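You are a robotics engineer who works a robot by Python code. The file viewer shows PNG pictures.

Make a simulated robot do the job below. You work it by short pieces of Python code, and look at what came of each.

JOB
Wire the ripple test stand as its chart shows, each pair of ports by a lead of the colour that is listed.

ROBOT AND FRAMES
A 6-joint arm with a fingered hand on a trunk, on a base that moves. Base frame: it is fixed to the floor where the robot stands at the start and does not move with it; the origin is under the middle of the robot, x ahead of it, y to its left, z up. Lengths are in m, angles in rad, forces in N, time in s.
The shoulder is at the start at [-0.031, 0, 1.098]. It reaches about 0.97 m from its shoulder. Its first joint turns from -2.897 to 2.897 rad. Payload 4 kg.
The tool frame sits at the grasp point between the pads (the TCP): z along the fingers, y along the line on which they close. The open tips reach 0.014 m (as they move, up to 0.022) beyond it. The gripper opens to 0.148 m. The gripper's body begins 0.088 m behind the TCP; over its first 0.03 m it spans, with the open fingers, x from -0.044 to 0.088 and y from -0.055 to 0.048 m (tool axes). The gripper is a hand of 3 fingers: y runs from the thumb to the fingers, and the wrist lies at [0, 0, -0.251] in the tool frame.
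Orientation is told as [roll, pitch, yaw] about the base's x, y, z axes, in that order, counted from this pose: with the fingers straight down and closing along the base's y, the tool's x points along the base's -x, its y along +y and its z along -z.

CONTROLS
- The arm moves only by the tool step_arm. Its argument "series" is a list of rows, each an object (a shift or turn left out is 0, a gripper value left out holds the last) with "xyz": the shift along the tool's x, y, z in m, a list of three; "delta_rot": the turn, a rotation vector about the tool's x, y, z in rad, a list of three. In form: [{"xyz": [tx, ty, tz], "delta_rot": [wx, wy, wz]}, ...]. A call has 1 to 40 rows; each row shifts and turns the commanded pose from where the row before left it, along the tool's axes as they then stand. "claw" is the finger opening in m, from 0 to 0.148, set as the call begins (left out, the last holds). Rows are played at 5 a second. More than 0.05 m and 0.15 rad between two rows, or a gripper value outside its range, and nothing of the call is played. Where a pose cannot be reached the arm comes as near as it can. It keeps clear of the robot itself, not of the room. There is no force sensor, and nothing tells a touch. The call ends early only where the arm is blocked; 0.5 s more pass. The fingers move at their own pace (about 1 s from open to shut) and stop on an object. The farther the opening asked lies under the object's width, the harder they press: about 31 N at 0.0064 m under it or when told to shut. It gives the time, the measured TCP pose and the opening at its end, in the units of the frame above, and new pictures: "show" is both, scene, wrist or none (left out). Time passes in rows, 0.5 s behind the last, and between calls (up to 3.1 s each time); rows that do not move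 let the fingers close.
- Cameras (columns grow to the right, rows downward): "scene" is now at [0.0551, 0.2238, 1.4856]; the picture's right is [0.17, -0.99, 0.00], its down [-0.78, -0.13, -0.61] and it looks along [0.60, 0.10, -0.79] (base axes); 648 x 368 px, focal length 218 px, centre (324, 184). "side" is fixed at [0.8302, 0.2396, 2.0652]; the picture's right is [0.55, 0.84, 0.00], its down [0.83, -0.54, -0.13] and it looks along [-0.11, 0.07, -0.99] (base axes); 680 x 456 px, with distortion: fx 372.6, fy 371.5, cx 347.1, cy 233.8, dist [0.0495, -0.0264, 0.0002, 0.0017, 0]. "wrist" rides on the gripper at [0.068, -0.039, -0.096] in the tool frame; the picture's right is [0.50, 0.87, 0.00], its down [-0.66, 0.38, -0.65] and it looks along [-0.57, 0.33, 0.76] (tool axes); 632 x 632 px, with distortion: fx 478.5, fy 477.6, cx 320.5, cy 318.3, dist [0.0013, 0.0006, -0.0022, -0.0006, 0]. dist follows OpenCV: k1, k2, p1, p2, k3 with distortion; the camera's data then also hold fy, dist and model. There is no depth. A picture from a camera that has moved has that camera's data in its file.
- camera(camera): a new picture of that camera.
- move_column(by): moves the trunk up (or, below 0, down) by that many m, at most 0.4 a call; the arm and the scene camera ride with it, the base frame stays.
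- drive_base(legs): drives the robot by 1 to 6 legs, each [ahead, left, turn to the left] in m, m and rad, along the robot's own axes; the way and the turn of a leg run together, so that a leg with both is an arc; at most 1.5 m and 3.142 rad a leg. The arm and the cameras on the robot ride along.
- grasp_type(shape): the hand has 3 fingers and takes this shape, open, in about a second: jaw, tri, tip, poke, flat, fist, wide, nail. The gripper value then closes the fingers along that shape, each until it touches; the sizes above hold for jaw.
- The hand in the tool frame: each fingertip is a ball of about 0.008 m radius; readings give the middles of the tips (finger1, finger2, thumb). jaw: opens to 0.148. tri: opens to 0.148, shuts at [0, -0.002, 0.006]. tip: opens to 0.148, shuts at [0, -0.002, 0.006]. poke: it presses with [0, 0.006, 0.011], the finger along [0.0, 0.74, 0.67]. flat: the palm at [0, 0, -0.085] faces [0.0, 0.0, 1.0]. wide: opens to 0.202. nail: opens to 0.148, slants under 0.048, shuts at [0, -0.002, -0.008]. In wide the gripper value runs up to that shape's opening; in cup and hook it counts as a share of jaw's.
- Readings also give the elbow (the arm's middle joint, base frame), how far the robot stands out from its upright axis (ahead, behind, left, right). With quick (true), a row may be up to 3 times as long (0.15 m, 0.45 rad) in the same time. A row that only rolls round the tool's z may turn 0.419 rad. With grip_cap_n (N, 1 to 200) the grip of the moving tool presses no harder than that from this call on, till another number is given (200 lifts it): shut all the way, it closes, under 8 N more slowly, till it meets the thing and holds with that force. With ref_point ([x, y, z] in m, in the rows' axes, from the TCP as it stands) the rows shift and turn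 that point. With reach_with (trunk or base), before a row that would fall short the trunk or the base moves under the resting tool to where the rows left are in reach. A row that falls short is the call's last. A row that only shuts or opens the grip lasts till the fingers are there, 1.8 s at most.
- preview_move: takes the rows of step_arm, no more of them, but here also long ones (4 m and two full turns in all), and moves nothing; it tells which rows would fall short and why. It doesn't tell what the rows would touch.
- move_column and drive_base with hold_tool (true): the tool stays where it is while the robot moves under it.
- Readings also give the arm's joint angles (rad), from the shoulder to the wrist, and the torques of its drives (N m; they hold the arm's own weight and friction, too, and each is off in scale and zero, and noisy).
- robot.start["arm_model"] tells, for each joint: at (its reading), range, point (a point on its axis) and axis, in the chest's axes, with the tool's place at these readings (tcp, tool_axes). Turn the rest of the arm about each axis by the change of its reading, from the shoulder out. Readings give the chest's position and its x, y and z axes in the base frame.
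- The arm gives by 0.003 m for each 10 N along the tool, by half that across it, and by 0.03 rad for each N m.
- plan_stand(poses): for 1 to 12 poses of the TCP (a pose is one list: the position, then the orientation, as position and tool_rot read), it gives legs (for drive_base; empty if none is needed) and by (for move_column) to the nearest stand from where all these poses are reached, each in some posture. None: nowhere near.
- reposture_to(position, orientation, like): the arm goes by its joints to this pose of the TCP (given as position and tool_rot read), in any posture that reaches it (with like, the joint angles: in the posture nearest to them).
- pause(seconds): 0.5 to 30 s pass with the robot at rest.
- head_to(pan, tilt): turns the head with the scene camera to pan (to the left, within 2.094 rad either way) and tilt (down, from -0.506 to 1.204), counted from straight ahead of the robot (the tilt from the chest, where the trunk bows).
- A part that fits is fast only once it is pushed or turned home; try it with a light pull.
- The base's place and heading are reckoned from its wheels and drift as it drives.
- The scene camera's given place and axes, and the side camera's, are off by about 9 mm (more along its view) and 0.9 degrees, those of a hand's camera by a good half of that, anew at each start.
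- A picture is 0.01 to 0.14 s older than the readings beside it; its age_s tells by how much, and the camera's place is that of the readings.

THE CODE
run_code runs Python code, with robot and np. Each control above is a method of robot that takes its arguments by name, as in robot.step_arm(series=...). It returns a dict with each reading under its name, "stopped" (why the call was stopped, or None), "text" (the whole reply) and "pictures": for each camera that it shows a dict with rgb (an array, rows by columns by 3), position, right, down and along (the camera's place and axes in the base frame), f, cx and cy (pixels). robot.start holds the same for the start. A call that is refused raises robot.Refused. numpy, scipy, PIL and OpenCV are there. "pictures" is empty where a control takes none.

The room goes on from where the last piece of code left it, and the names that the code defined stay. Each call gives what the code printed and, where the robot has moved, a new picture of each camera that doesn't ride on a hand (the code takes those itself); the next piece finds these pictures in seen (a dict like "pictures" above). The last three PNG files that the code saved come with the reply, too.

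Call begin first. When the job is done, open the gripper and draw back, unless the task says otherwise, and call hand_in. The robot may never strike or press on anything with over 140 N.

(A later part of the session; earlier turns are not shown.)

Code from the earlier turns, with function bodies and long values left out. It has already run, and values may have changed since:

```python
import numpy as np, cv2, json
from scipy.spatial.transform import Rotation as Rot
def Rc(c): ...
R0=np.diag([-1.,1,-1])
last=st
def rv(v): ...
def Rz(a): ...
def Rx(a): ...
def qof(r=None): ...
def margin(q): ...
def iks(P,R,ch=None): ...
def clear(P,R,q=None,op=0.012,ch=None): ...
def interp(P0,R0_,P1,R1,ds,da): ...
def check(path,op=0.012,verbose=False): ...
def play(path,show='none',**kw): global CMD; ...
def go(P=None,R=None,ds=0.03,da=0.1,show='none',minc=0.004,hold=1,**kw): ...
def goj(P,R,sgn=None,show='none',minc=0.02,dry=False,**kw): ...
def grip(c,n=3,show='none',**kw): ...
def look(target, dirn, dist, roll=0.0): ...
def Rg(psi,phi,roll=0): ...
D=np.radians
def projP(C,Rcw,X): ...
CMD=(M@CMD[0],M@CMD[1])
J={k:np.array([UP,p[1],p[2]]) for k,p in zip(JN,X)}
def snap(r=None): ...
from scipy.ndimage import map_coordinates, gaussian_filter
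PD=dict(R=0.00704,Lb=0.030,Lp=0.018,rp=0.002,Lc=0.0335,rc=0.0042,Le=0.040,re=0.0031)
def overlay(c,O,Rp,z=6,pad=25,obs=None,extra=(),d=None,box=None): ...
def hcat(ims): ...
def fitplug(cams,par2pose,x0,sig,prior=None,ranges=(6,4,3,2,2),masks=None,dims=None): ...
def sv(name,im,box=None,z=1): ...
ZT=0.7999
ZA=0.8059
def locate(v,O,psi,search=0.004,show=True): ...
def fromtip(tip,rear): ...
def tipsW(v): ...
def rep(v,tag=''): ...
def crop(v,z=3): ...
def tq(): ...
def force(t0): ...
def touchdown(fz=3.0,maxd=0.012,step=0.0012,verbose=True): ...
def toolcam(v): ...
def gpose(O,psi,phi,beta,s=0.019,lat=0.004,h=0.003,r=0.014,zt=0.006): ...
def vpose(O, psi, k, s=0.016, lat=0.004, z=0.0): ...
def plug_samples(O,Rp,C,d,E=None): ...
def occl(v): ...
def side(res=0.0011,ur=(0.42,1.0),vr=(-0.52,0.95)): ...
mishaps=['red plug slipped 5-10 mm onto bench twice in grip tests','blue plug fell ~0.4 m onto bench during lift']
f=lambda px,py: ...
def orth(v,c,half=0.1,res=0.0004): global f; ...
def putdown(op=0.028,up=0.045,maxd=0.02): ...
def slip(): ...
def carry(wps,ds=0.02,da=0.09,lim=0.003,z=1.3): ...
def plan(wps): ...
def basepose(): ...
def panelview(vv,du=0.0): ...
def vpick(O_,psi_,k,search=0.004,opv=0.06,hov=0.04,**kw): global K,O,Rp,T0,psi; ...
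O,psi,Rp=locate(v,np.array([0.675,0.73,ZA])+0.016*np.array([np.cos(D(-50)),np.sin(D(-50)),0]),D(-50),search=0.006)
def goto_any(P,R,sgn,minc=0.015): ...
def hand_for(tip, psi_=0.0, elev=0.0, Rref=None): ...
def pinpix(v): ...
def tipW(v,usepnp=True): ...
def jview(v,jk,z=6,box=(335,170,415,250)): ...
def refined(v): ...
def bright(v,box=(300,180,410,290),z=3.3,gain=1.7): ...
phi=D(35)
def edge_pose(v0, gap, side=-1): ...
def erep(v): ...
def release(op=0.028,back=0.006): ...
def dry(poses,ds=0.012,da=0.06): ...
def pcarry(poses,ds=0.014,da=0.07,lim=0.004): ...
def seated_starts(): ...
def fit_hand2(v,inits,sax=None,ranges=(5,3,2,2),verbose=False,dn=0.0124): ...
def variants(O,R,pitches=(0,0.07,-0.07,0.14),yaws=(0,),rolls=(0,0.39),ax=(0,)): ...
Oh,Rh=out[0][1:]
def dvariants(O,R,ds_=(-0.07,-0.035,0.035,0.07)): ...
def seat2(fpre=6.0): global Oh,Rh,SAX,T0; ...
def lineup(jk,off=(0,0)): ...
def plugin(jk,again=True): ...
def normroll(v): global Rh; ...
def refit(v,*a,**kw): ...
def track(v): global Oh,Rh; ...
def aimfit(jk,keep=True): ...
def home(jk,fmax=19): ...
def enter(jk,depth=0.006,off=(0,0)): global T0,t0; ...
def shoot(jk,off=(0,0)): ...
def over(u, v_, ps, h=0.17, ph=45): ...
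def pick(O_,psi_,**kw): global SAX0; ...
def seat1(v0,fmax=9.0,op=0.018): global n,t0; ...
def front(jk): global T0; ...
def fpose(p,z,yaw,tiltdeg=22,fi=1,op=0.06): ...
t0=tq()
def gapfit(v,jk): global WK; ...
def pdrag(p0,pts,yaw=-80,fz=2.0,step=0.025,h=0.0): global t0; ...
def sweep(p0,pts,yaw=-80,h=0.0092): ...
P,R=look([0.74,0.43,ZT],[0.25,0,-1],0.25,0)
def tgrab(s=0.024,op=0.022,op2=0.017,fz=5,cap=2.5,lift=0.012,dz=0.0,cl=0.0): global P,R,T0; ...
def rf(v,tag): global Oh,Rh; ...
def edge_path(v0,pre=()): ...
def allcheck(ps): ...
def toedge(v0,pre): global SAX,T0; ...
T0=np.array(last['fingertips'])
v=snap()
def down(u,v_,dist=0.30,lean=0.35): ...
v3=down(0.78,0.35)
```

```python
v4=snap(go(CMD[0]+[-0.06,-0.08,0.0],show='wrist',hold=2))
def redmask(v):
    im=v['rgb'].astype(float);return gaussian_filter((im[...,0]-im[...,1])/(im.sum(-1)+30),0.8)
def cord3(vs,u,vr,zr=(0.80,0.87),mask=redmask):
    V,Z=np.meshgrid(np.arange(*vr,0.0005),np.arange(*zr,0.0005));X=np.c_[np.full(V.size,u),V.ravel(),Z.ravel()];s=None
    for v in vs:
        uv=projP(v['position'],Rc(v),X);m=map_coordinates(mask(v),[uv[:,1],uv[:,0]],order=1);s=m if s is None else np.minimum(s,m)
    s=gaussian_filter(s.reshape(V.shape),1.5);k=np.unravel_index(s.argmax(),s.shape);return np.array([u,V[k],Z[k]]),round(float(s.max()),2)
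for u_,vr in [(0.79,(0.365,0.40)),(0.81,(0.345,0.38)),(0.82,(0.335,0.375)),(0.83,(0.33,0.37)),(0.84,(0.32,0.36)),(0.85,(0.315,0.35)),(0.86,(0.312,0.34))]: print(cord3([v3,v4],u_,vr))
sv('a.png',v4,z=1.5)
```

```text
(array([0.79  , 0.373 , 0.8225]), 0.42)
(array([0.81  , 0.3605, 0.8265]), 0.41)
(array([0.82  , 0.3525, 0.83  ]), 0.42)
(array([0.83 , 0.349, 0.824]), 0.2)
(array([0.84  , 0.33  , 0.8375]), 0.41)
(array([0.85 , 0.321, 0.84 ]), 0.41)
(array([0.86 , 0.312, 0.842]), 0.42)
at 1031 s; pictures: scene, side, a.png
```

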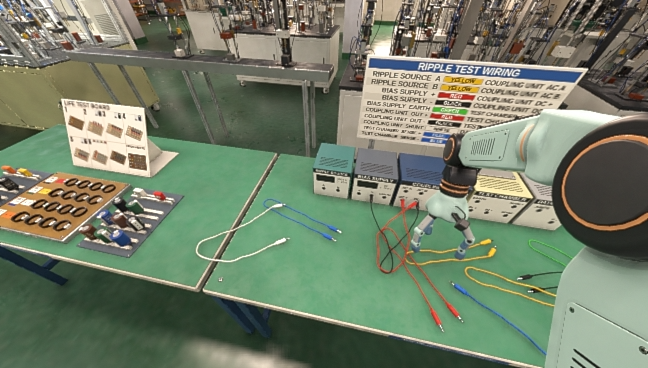

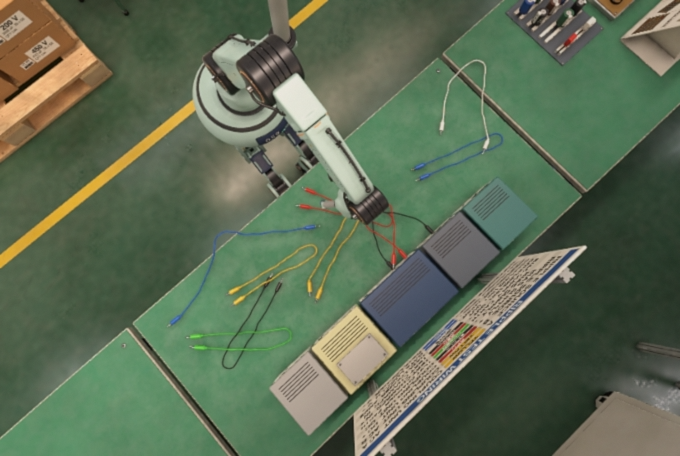

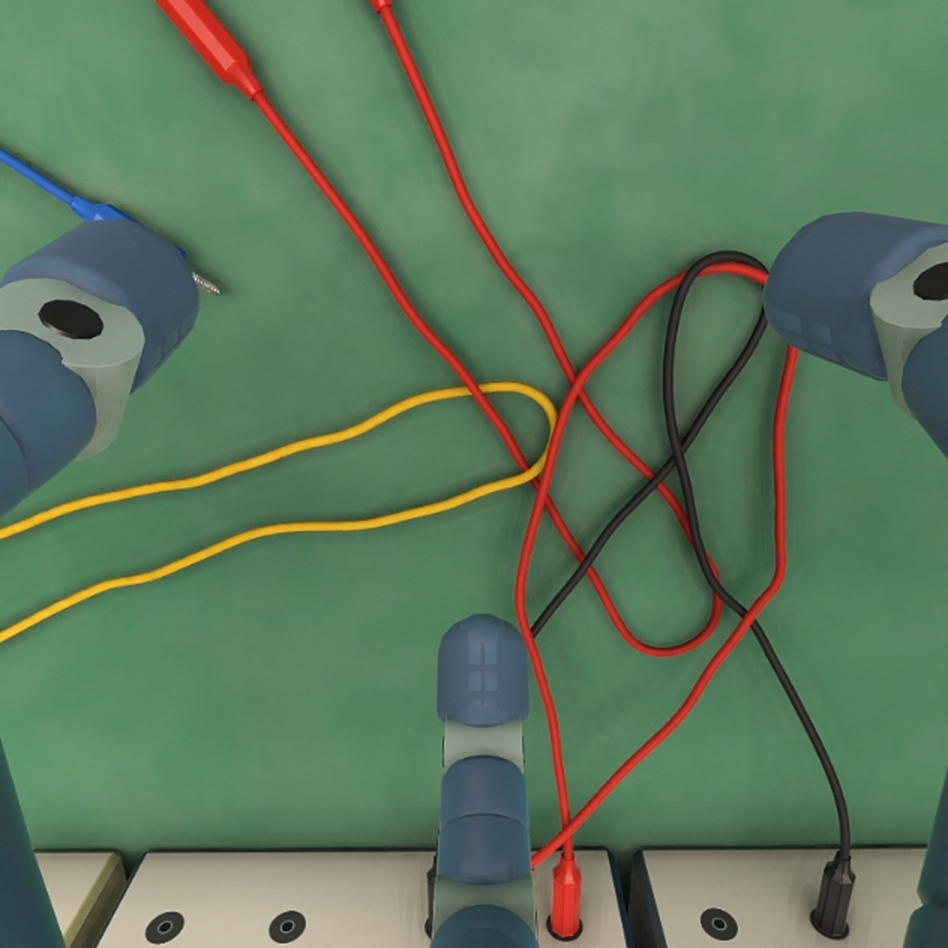

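```python
Cc=np.array([0.835,0.336,0.8355]);Rv_=Rz(D(-46))@R0;sh_=np.array([np.cos(D(44)),np.sin(D(44)),0])*0.004
Pc=Cc+sh_+[0,0,0.006-0.003]
print([(q.round(2),round(margin(q),2)) for q in iks(Pc,Rv_)],clear(Pc,Rv_,None,0.03))
grip(0.03,n=3)
goj(Pc+[-0.02,0,0.09],Rv_);va=snap(go(Pc+[0,0,0.03],Rv_,show='wrist',hold=2))
dp=Pc+[0,0,0.03]-va['tool'][0];vb=snap(go(Pc+dp,Rv_,ds=0.008,show='wrist',hold=2));print(tipsW(vb))
print([cord3([va,vb],u_,vr) for u_,vr in [(0.80,(0.35,0.385)),(0.86,(0.30,0.33))]])
sv('a.png',hcat([va['rgb'],vb['rgb']]))
```

```text
[(array([-0.09,  0.86,  1.18,  3.13, -0.94,  2.47]), -0.26), (array([-0.09,  0.86,  1.18, -0.02,  0.94, -0.67]), 1.07)] {'table': 0.0246, 'box': 0.0273, 'chart': 0.209}
[[0.8323 0.3624 0.8333]
 [0.8597 0.3346 0.8332]
 [0.8209 0.3251 0.8323]]
[(array([0.8   , 0.37  , 0.8015]), 0.5), (array([0.86  , 0.309 , 0.8455]), 0.49)]
at 1037 s; pictures: scene, side, a.png
```

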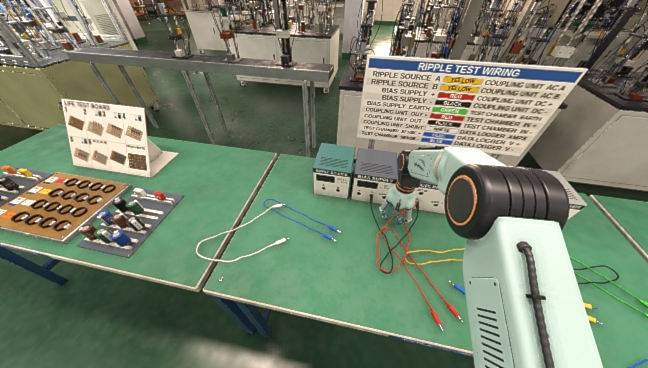

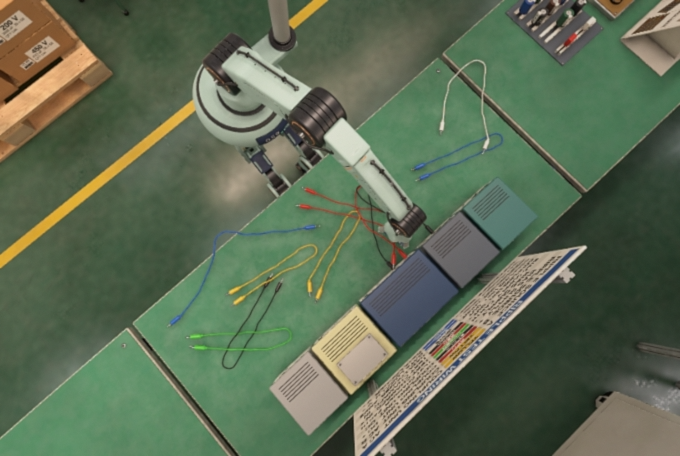

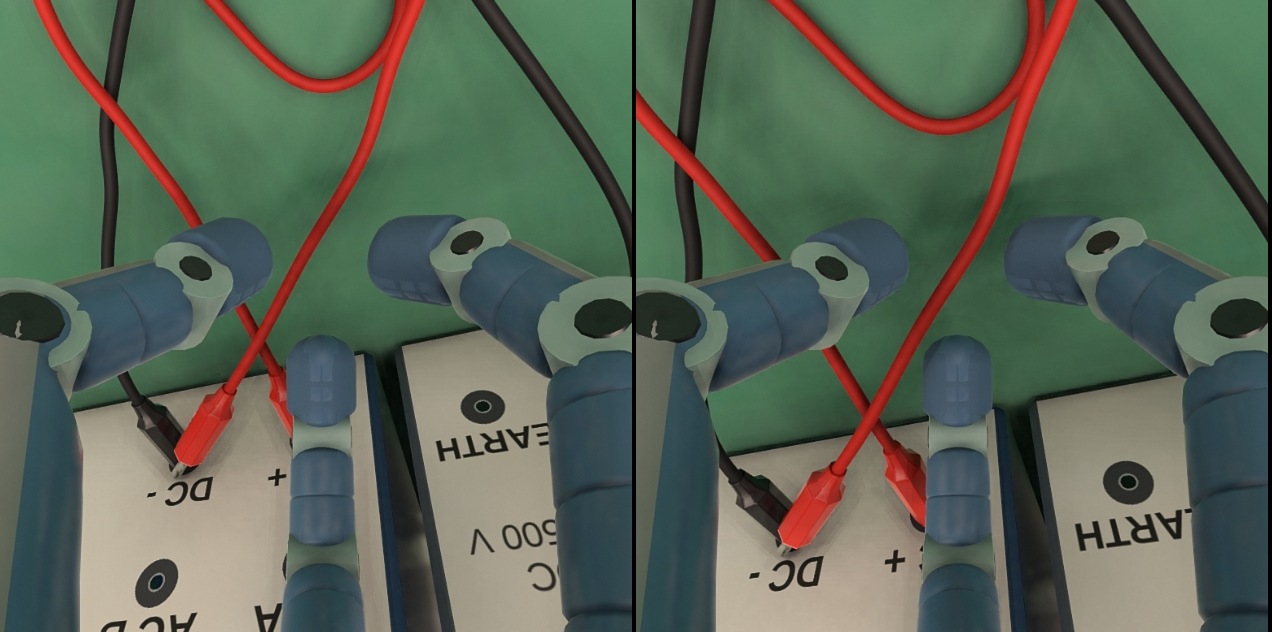

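```python
go(CMD[0]+[0,0,-0.003],ds=0.004)
va=snap(grip(0.0,n=10,show='wrist',grip_cap_n=4));print(va['tips'],last['opening'])
vb=snap(go(CMD[0]+[-0.012,0.012,0.04],ds=0.008,show='wrist'));vc=snap(go(CMD[0]+[-0.015,0.025,0.045],ds=0.008,show='wrist'))
sv('a.png',hcat([va['rgb'],vb['rgb'],vc['rgb']]))
```

```text
[[ 0.0061  0.005   0.0069]
 [-0.0047  0.004   0.0065]
 [-0.0004 -0.0049  0.0062]] 0.0
at 1044 s; pictures: scene, side, a.png
```

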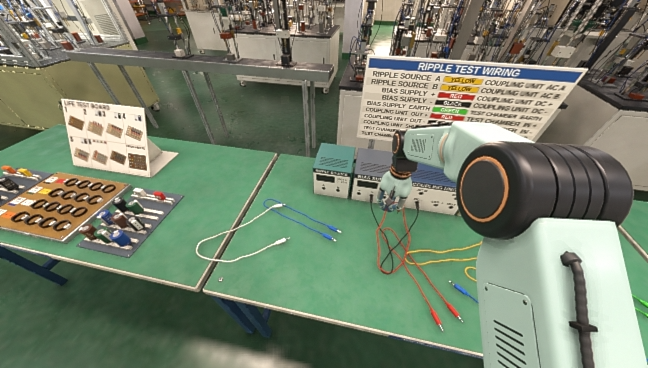

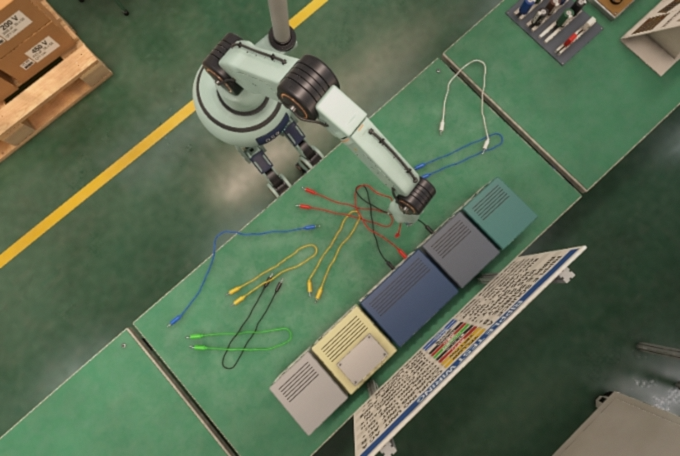

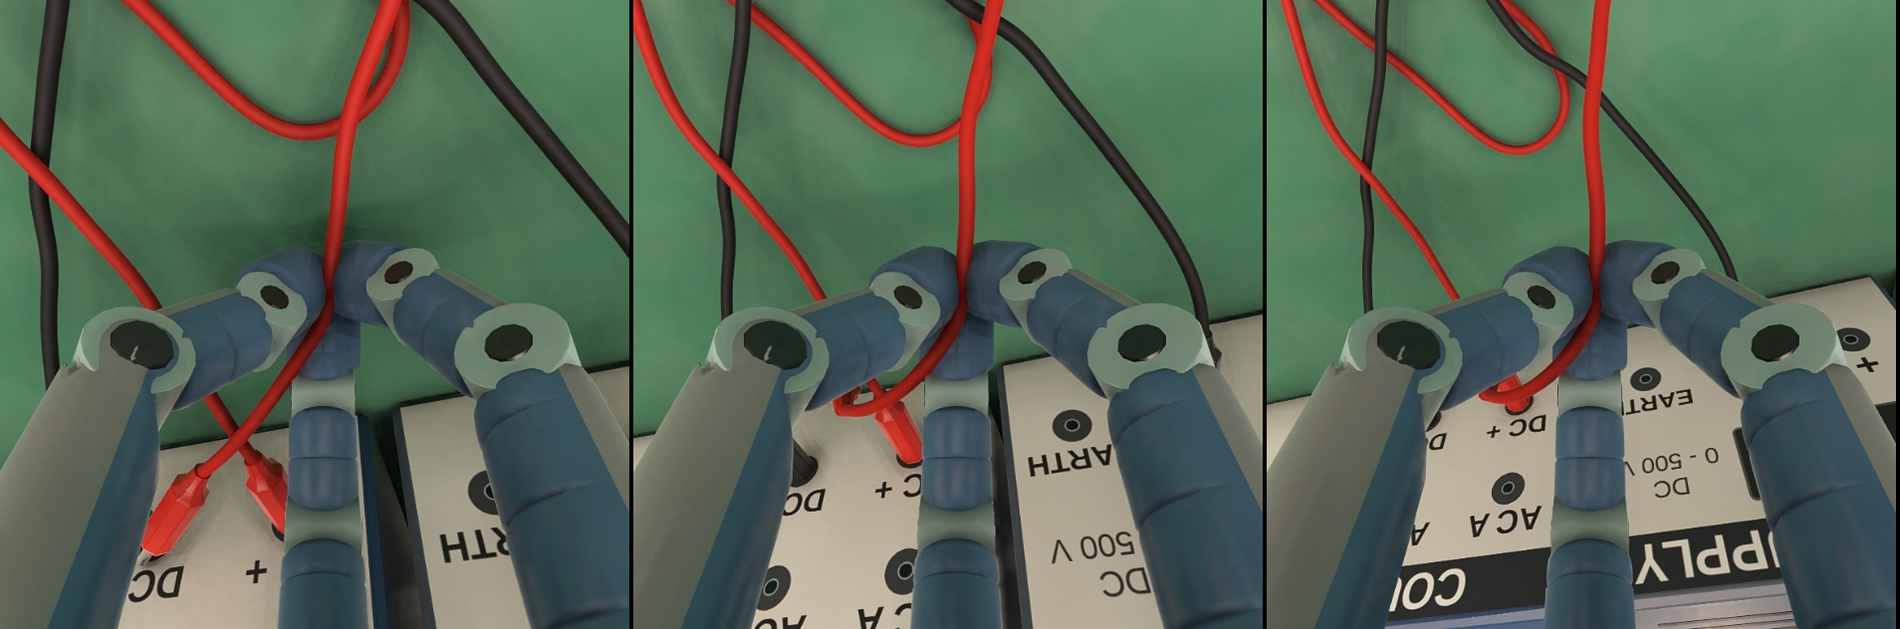

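```python
R2=Rz(D(5))@R0
print(check(interp(*CMD,np.array([0.745,0.47,0.935]),R2,0.012,0.06)))
va=snap(go([0.745,0.47,0.935],R2,ds=0.012,da=0.07,show='wrist'))
vb=snap(go([0.74,0.47,0.87],R2,ds=0.01,show='wrist'))
vc=snap(go([0.72,0.47,0.822],R2,ds=0.008,show='wrist',minc=0.002))
sv('a.png',hcat([va['rgb'],vb['rgb'],vc['rgb']]))
```

```text
{'ok': True, 'margin': 1.001, 'dq': 0.047, 'q': array([-0.34,  0.57,  1.48, -0.06,  0.95, -1.28]), 'sing': 0.95, 'table': 0.1062, 'box': 0.0643, 'chart': 0.2412}
at 1052 s; pictures: scene, side, a.png
```

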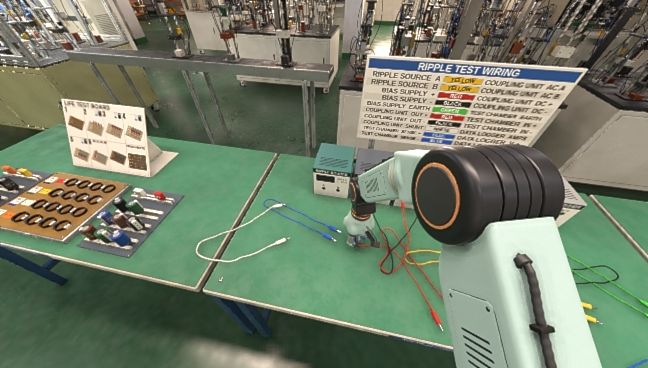

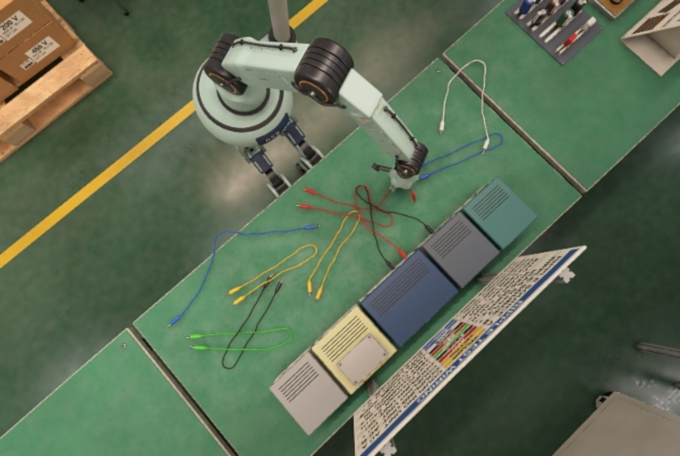

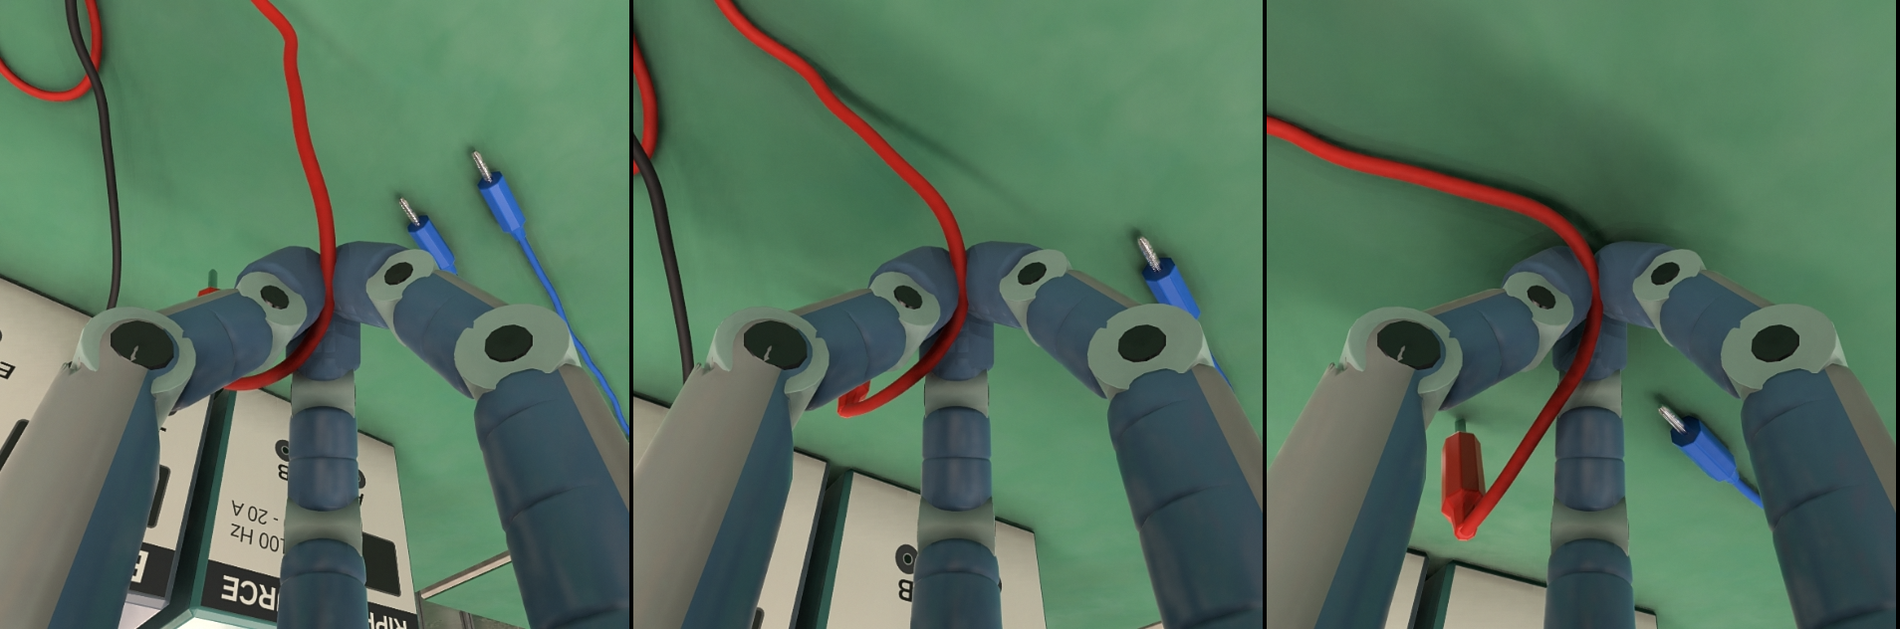

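```python
va=snap(go([0.685,0.45,0.819],R2,ds=0.006,show='wrist',minc=0.002))
vb=snap(grip(0.035,n=5,show='wrist',grip_cap_n=200));go(CMD[0]+[0,0,0.06],ds=0.012,minc=0.002)
grip(0.1,n=2);v3=down(0.74,0.45,0.26,0.25)
sv('a.png',hcat([va['rgb'],v3['rgb']]));sv('b.png',orth(v3,(0.74,0.45),0.12,0.0003))
```

```text
at 1061 s; pictures: scene, side, a.png, b.png
```

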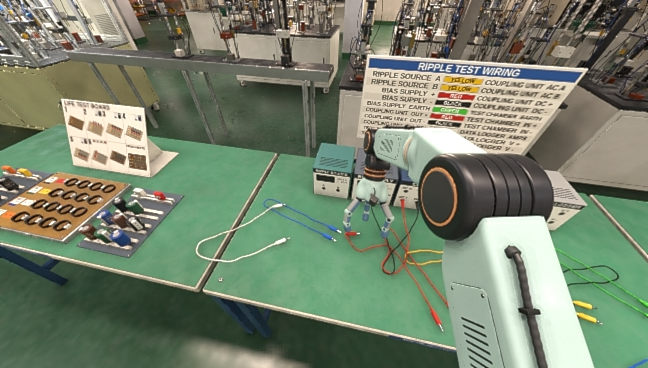

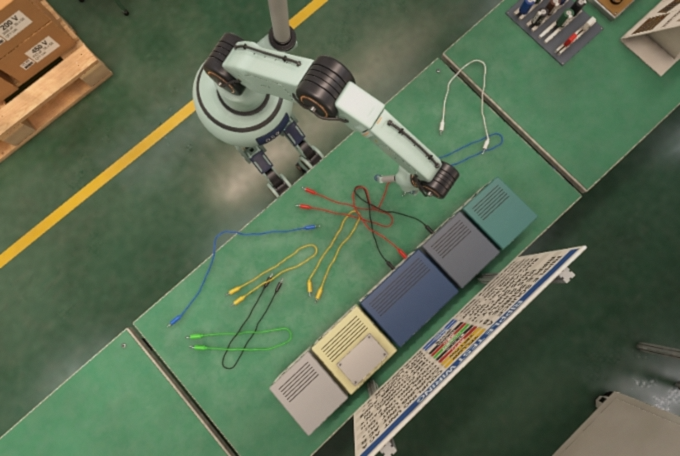

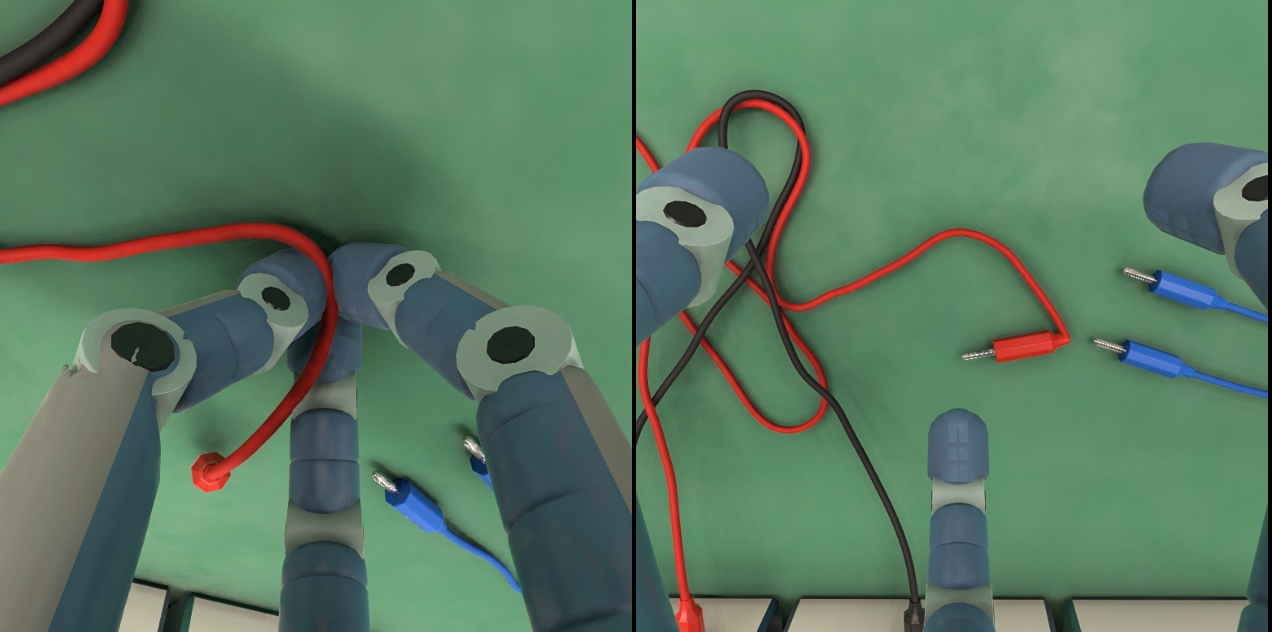

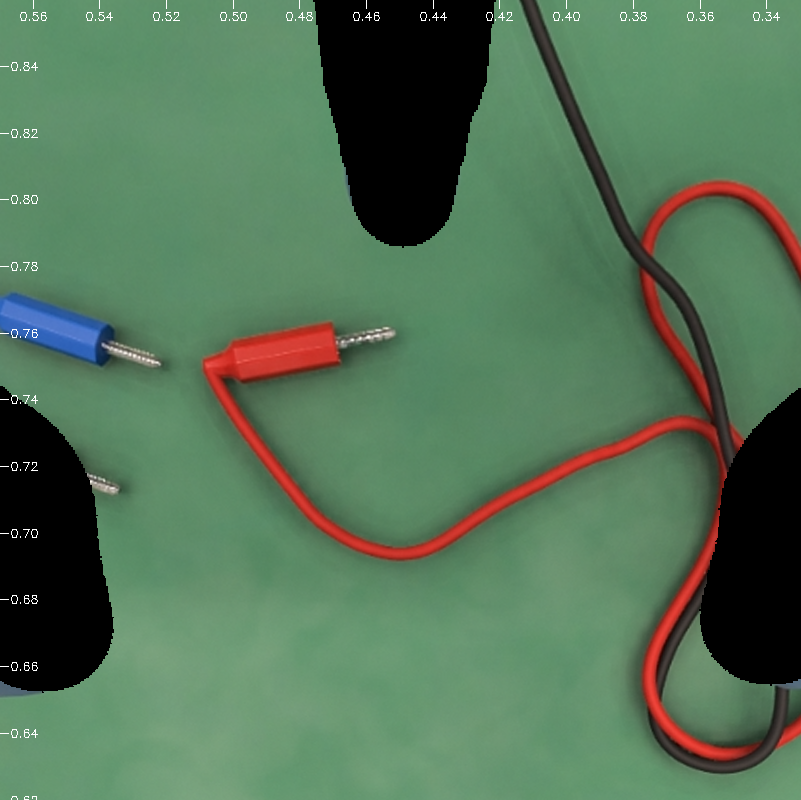

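```python
O_,psi_,Rp_=locate(v3,*fromtip(f(395,333),f(205,368)))
grip(0.05,n=2);P,R=vpose(O_,psi_,0,z=0.08);goj(P,R)
ims=vpick(O_,psi_,0,opv=0.05,s=0.015,lift=0.012)
sv('a.png',hcat(ims))
plan([([0.79,0.478,0.815],-40,0),([0.815,0.48,0.812],0,0)])
```

```text
plug [0.7577 0.4694 0.8059] psi -79.4 roll 21.0 n 64 cost 26
plug [0.7571 0.4692 0.8058] psi -79.3 roll 2.0 n 58 cost 8
down op 0.0254 err [-1.6  0.3 -0.6] tq [-1.15, -19.67, 1.01, -5.14, -0.05, -0.14, -0.08] [[-34.0, 12.9, 1.8], [1.7, 12.1, 2.5], [-15.9, -17.9, 1.7]]
shut op 0.0184 err [-2.1 -0.5 -1.6] tq [-1.18, -21.47, 1.03, -5.34, -0.11, -0.09, -0.12] [[-27.9, 11.0, 1.8], [-3.2, 9.0, 2.4], [-15.0, -14.4, 2.2]]
up op 0.0179 err [-2.3  0.8 10.2] tq [-1.36, -22.19, 0.94, -5.46, -0.09, 0.09, -0.11] [[-29.2, 11.0, 13.6], [-4.5, 9.0, 14.2], [-16.3, -14.4, 14.0]]
[0.79, 0.478, 0.815] {'ok': True, 'margin': 1.153, 'dq': 0.096, 'q': array([-0.32,  0.86,  1.28, -0.06,  0.85, -0.51]), 'sing': 0.77, 'table': -0.0021, 'box': 0.0785, 'chart': 0.2568}
[0.815, 0.48, 0.812] {'ok': True, 'margin': 1.085, 'dq': 0.096, 'q': array([-0.31,  0.93,  1.14, -0.06,  0.92, -1.22]), 'sing': 0.77, 'table': -0.0021, 'box': 0.0568, 'chart': 0.2318}
at 1077 s; pictures: scene, side, a.png
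```

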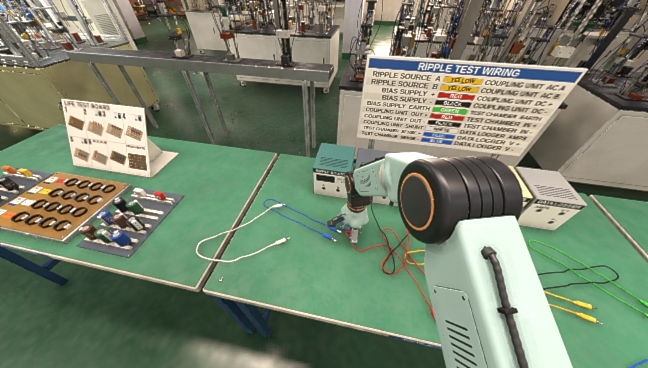

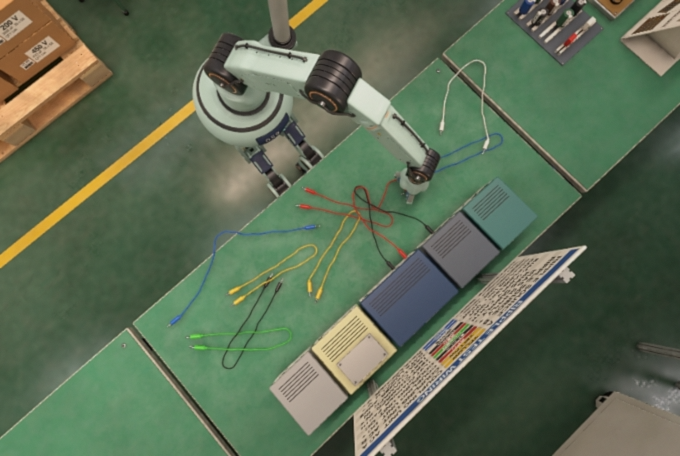

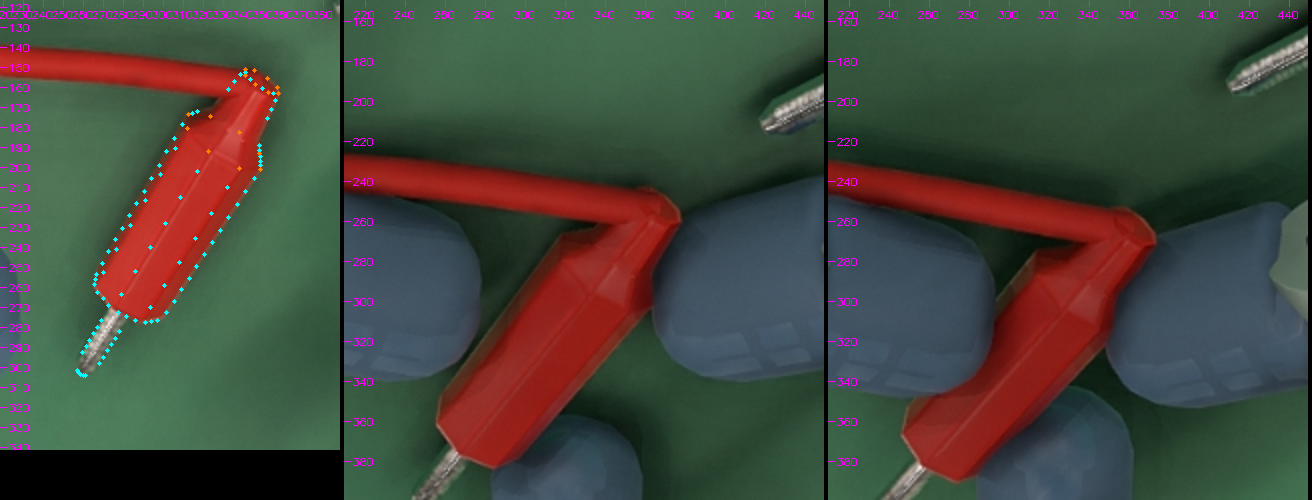

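```python
ims=carry([([0.79,0.478,0.815],-40,0),([0.815,0.478,0.81],0,0)])
v=putdown();grip(0.08,n=2);v3=down(0.80,0.47,0.25,0.3)
sv('a.png',hcat([v3['rgb'],orth(v3,(0.78,0.46),0.11,0.00035)]))
```

```text
[0.79 0.48 0.82] slip 0.6 op 0.0178 q [-0.32  0.87  1.28 -0.06  0.85 -0.51]
[0.82 0.48 0.81] slip 1.4 op 0.0175 q [-0.31  0.93  1.15 -0.06  0.91 -1.23]
at 1093 s; pictures: scene, side, a.png
```

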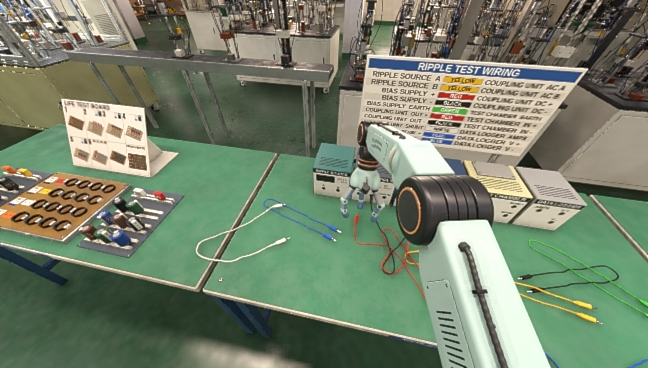

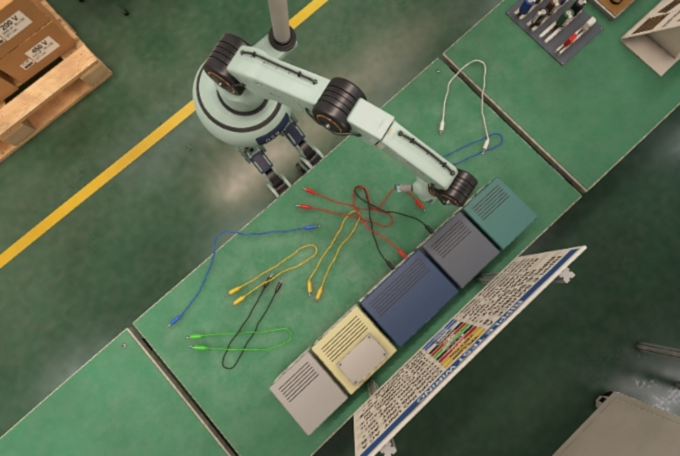

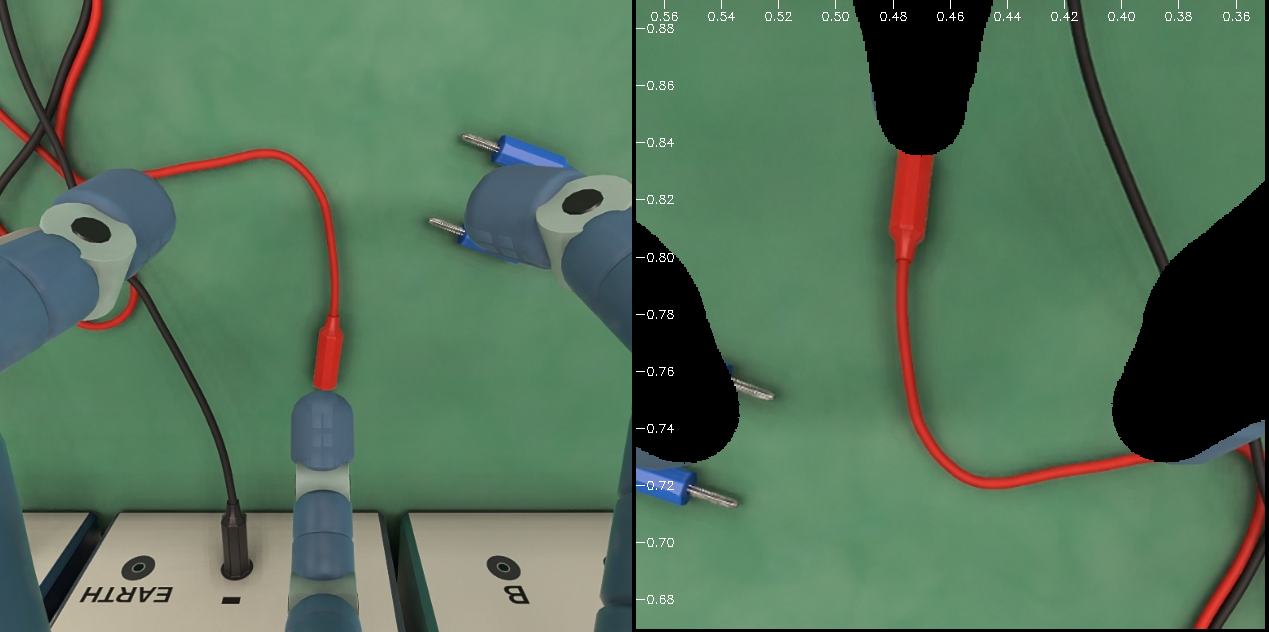

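```python
def neg():
    if qof()[4]>0:
        vb=basepose()[1];grip(0.05,n=1)
        go([min(CMD[0][0],0.72),np.clip(CMD[0][1],vb-0.2,vb+0.2),max(CMD[0][2],0.98)])
        goto_any(np.array([0.74,np.clip(CMD[0][1],vb-0.15,vb+0.15),0.99]),Rg(0,D(45)),-1)
def tgrab(s=0.023,op=0.022,op2=0.0155,fz=6,cap=5,lift=0.012,dz=0.0,cl=0.004):
    global P,R,T0
    P,R=gpose(O,psi,phi,0,s-0.5*0.0145*np.sin(phi),0,r=0.0145);P=P+[0,0,dz]
    grip(op,n=2,grip_cap_n=200)
    go(P+[0,0,0.016],R,ds=0.015,minc=-0.003,hold=2)
    v=snap();dp=P+[0,0,0.016]-v['tool'][0];dr=Rot.from_matrix(R@v['tool'][1].T).as_rotvec()
    v=snap(go(P+dp+[0,0,0.005],rv(0.5*dr)@R,ds=0.004,minc=-0.01,hold=1,show='wrist'))
    e=P-v['tool'][0];e[2]=0
    play([(CMD[0]+0.7*e,CMD[1])]*2,claw=op2)
    touchdown(fz,maxd=0.012,verbose=False);v=snap();rep(v,'down')
    v=snap(play([(CMD[0]+[0,0,-0.0003*k],CMD[1]) for k in (0,1,2,3,4,5,5,5)],claw=cl,show='wrist',grip_cap_n=cap));rep(v,'shut');print('r',(np.hypot(*v['tips'][:,:2].T)*1e3).round(1))
    if lift: v=snap(go(CMD[0]+[0,0,lift+0.003],ds=0.004,show='wrist',minc=-0.03))
    T0=np.array(last['fingertips'])
    return v
O_,psi_,Rp_=locate(v3,np.array([0.839,0.472,ZA]),D(-6))
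neg();v,ims=pick(O_,psi_);sv('a.png',hcat(ims));print((np.hypot(*v['tips'][:,:2].T)*1e3).round(1))
```

```text
plug [0.8382 0.4719 0.8059] psi -6.7 roll -2.0 n 34 cost 4
plug [0.8378 0.4711 0.8059] psi -6.3 roll 2.0 n 55 cost 18
down op 0.0152 err [-0.4 -0.6  0.7] tq [0.01, -15.23, 0.6, 0.07, 0.44, 0.77, -0.11] [[-10.6, -0.9, 22.1], [-22.8, -14.0, 3.5], [-23.5, 12.8, 3.8]]
shut op 0.014 err [-0.6 -0.9 -1.3] tq [0.22, -17.14, 0.7, -1.62, 0.29, 0.05, -0.17] [[-18.9, -0.2, 15.6], [-23.0, -14.7, 3.7], [-24.1, 9.8, 3.8]]
r [ 6.9 14.6 12.3]
held op 0.0132 tip [11.5  6.8 41.2] x [-2.5 -0.  -0.8  6.8  1.3 -0.5] world psi,elev [-6.9 -1.2] n 29 c 11.8 tips [[-15.5, 1.3, 16.9], [-22.9, -12.0, 5.3], [-22.4, 12.5, 1.3]]
SAX0 -20.2
[ 8.9 13.8 14.1]
at 1116 s; pictures: scene, side, a.png
```

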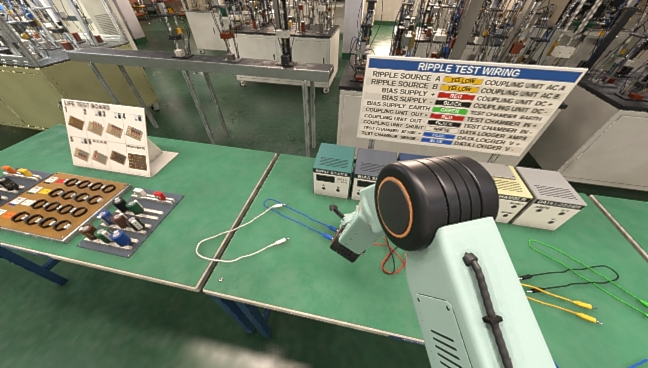

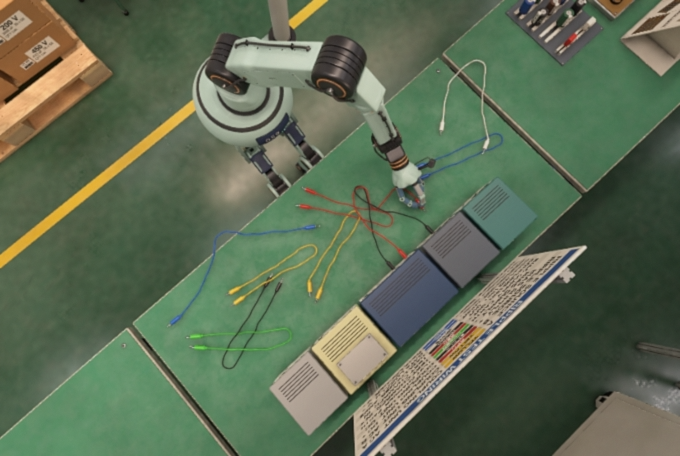

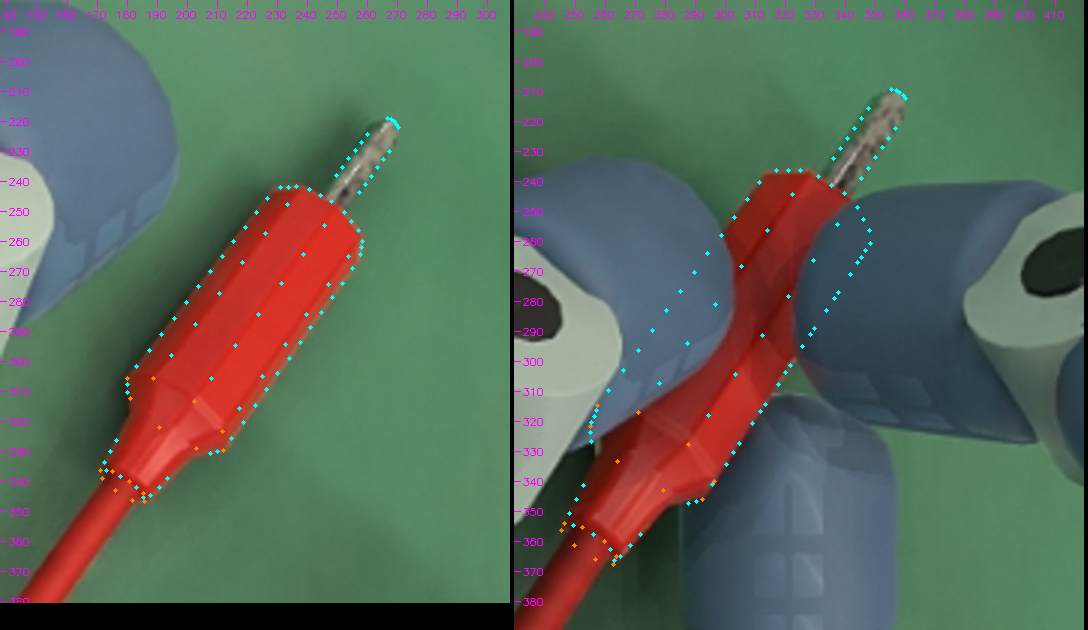

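```python
def fit_hand2(v,inits,sax=None,ranges=(5,3,2,2),verbose=False,dn=0.0124):
    c=toolcam(v);m=occl(v);T=v['tips'];out=[]
    def prior(O,Rp):
        q=(T-O)@Rp;d=np.hypot(q[:,1],q[:,2])
        r=[(d[1]-d[2])/0.0009,min(0,d[0]-dn)/0.0008 if PINCH else (d[0]-dn)/0.0008,(d[1]+d[2]-2*dn)/0.002]
        if sax is not None: r.append(((q[1:,0].mean() if PINCH else q[:,0].mean())-sax)/0.0007)
        return np.array(r)
    for O0,R0_ in inits:
        C0=O0-R0_[:,0]*0.023
        def p2(x):
            R=R0_@rv([0,x[4],x[5]])@Rx(x[3]);return C0+R0_@x[:3]+R[:,0]*0.023,R
        x,inf=fitplug([c],p2,np.zeros(6),np.array([.003,.003,.003,.3,.15,.15]),masks=[m],ranges=ranges,prior=prior)
        O,Rp=p2(x);C,Rk,E,mm,nr,w=inf['obs'][0]
        e=((projP(C,Rk,plug_samples(O,Rp,C,PD,E)[0])-mm)*nr).sum(1)
        sc=float((w*np.exp(-0.5*(e/0.7)**2)).sum()-0.5*(prior(O,Rp)**2).sum());out.append((sc,O,Rp))
    out.sort(key=lambda o:-o[0]);return out,c
PINCH=True;SAX=float(((v['tips']-Oh)@Rh)[1:,0].mean())
v=snap(grip(0.004,n=5,show='wrist',grip_cap_n=7));T0=np.array(last['fingertips']);i0=refit(v,pitches=(0,0.04,-0.04),rolls=(0,),dn=0.0128)
v=pcarry([hand_for([0.86,0.475,0.845])])
i1=refit(v,pitches=(0,0.04,-0.04),rolls=(0,),dn=0.0128);sv('c.png',hcat([i0,i1]))
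```

```text
fit score 28.8 alt [] tip [11.2  7.1 41.7] tilt 33.8 world [-6.9 -1.1] tips [[-15.7, 1.7, 17.3], [-23.2, -11.6, 5.7], [-22.7, 12.8, 1.7]]
[0.818 0.475 0.857] slip 0.0 op 0.0133
fit score 28.4 alt [] tip [11.5  7.4 41.5] tilt 34.7 world [-0.3  0.8] tips [[-15.6, 1.7, 17.3], [-23.1, -11.6, 5.9], [-22.8, 12.9, 1.9]]
at 1118 s; pictures: scene, side, c.png
```

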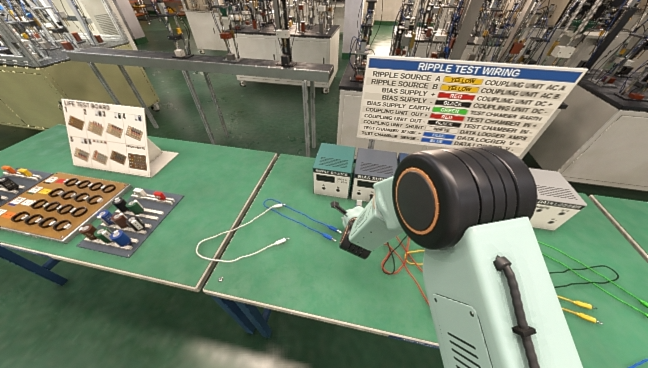

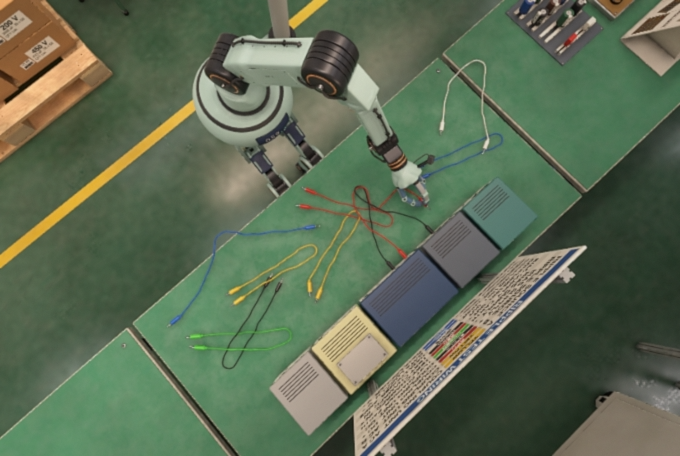

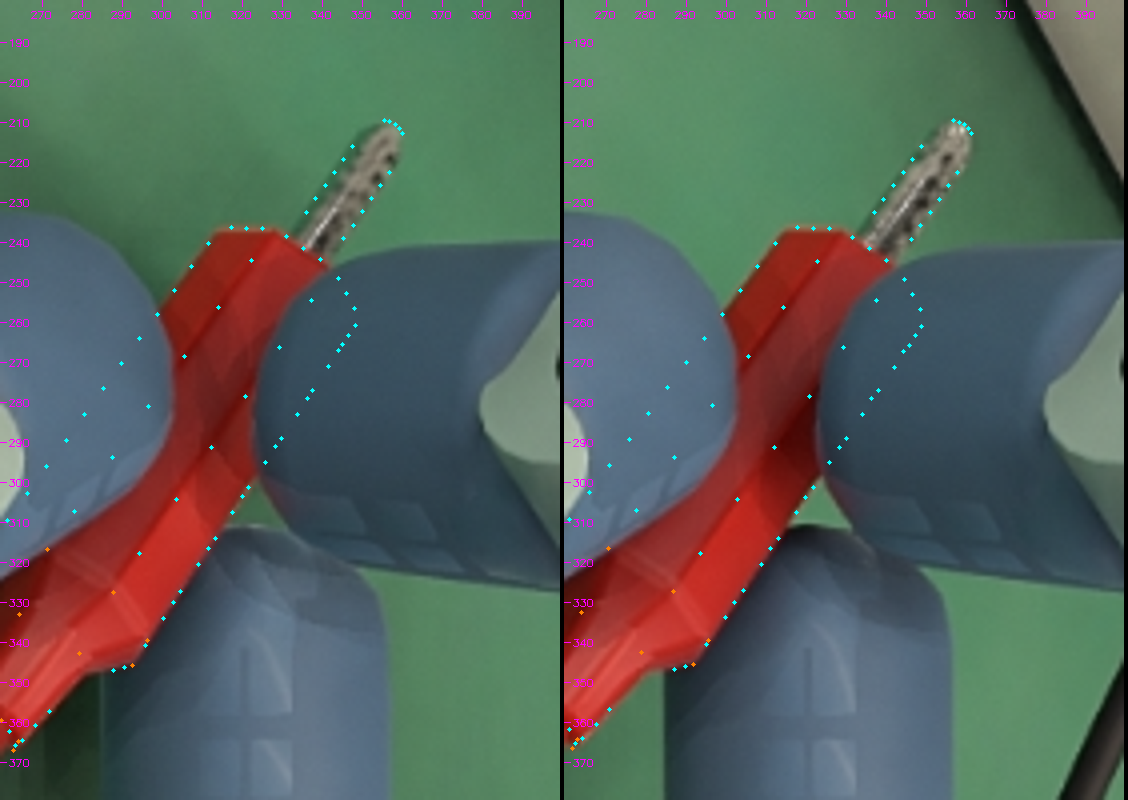

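```python
def enter(jk,depth=0.006,off=(0,0)):
    global t0,T0
    T0=np.array(last['fingertips']);ims=[];v=snap();p_=pinpix(v).astype(int);log=[];res=False;tb=[tq()];t0=tb[0];off=np.array(off)*1e-3
    d=tipW(v)[0]-J[jk];nh=0
    for i in range(26):
        e=d[1:]-off;g=0.6 if i<2 else 0.4 if d[0]<0.0008 else 0.25 if d[0]<0.004 else 0.0
        fw=0.0015 if (d[0]<-0.0035 or d[0]>0.0015) else 0.001
        if -0.003<d[0]<-0.0004 and np.linalg.norm(e)>0.0006 and nh<6: fw=0.0;nh+=1
        v=snap(play([(CMD[0]+[fw,*(-g*e)],CMD[1])],show='wrist'));d=tipW(v)[0]-J[jk]
        if d[0]<-0.0013: tb.append(tq());t0=np.mean(tb[-4:],0)
        F=force(t0)
        log.append((d*1e3).round(1).tolist()+[round(float(-F[0]),1),round(slip()*1e3,1)]);ims.append(jview(v,jk,3.5,(p_[0]-40,p_[1]-35,p_[0]+35,p_[1]+55)))
        if d[0]>depth and F[0]>-8 and slip()<0.003: res=True;break
        if -F[0]>(3.5 if d[0]<0.0015 else 5 if d[0]<0.004 else 8) or slip()>0.003: break
    print(log);return res,ims[-7:]
v=snap(go(*hand_for(J['B+']+[-0.010,0,0]),ds=0.015,da=0.05,minc=-0.004,show='wrist'));i1=track(v)
ok,im=enter('B+');print('entered',ok);sv('a.png',hcat(im));v=snap();sv('b.png',hcat([i1,overlay(toolcam(v),Oh,Rh,z=4,box=(240,180,400,380))]))
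```

```text
track [-0.5  0.3  0.1]
[[-7.2, -0.8, -0.2, -1.1, 0.0], [-4.8, -0.5, -0.5, -0.8, 0.7], [-3.9, 0.2, 0.1, 0.1, 2.2], [-2.3, 0.0, 0.4, -0.5, 2.2], [-1.9, 0.3, -0.1, 0.6, 2.2], [-1.9, 0.2, -0.1, -0.7, 2.2], [-1.1, 0.5, 0.9, 1.4, 2.2], [-1.0, 0.5, 0.9, -0.8, 2.2], [-1.3, -0.2, 0.3, -0.8, 2.2], [0.3, -0.5, -1.4, 1.2, 2.2], [1.4, -0.3, -0.5, -0.5, 2.2], [2.2, -0.0, -0.1, -0.2, 2.2], [3.6, -0.2, 0.4, -0.9, 2.2], [4.8, -0.6, -0.7, 0.5, 2.2], [5.7, -0.0, 0.7, 2.1, 1.7], [6.8, -0.3, 0.0, 2.7, 1.7]]
entered True
at 1127 s; pictures: scene, side, a.png, b.png
```

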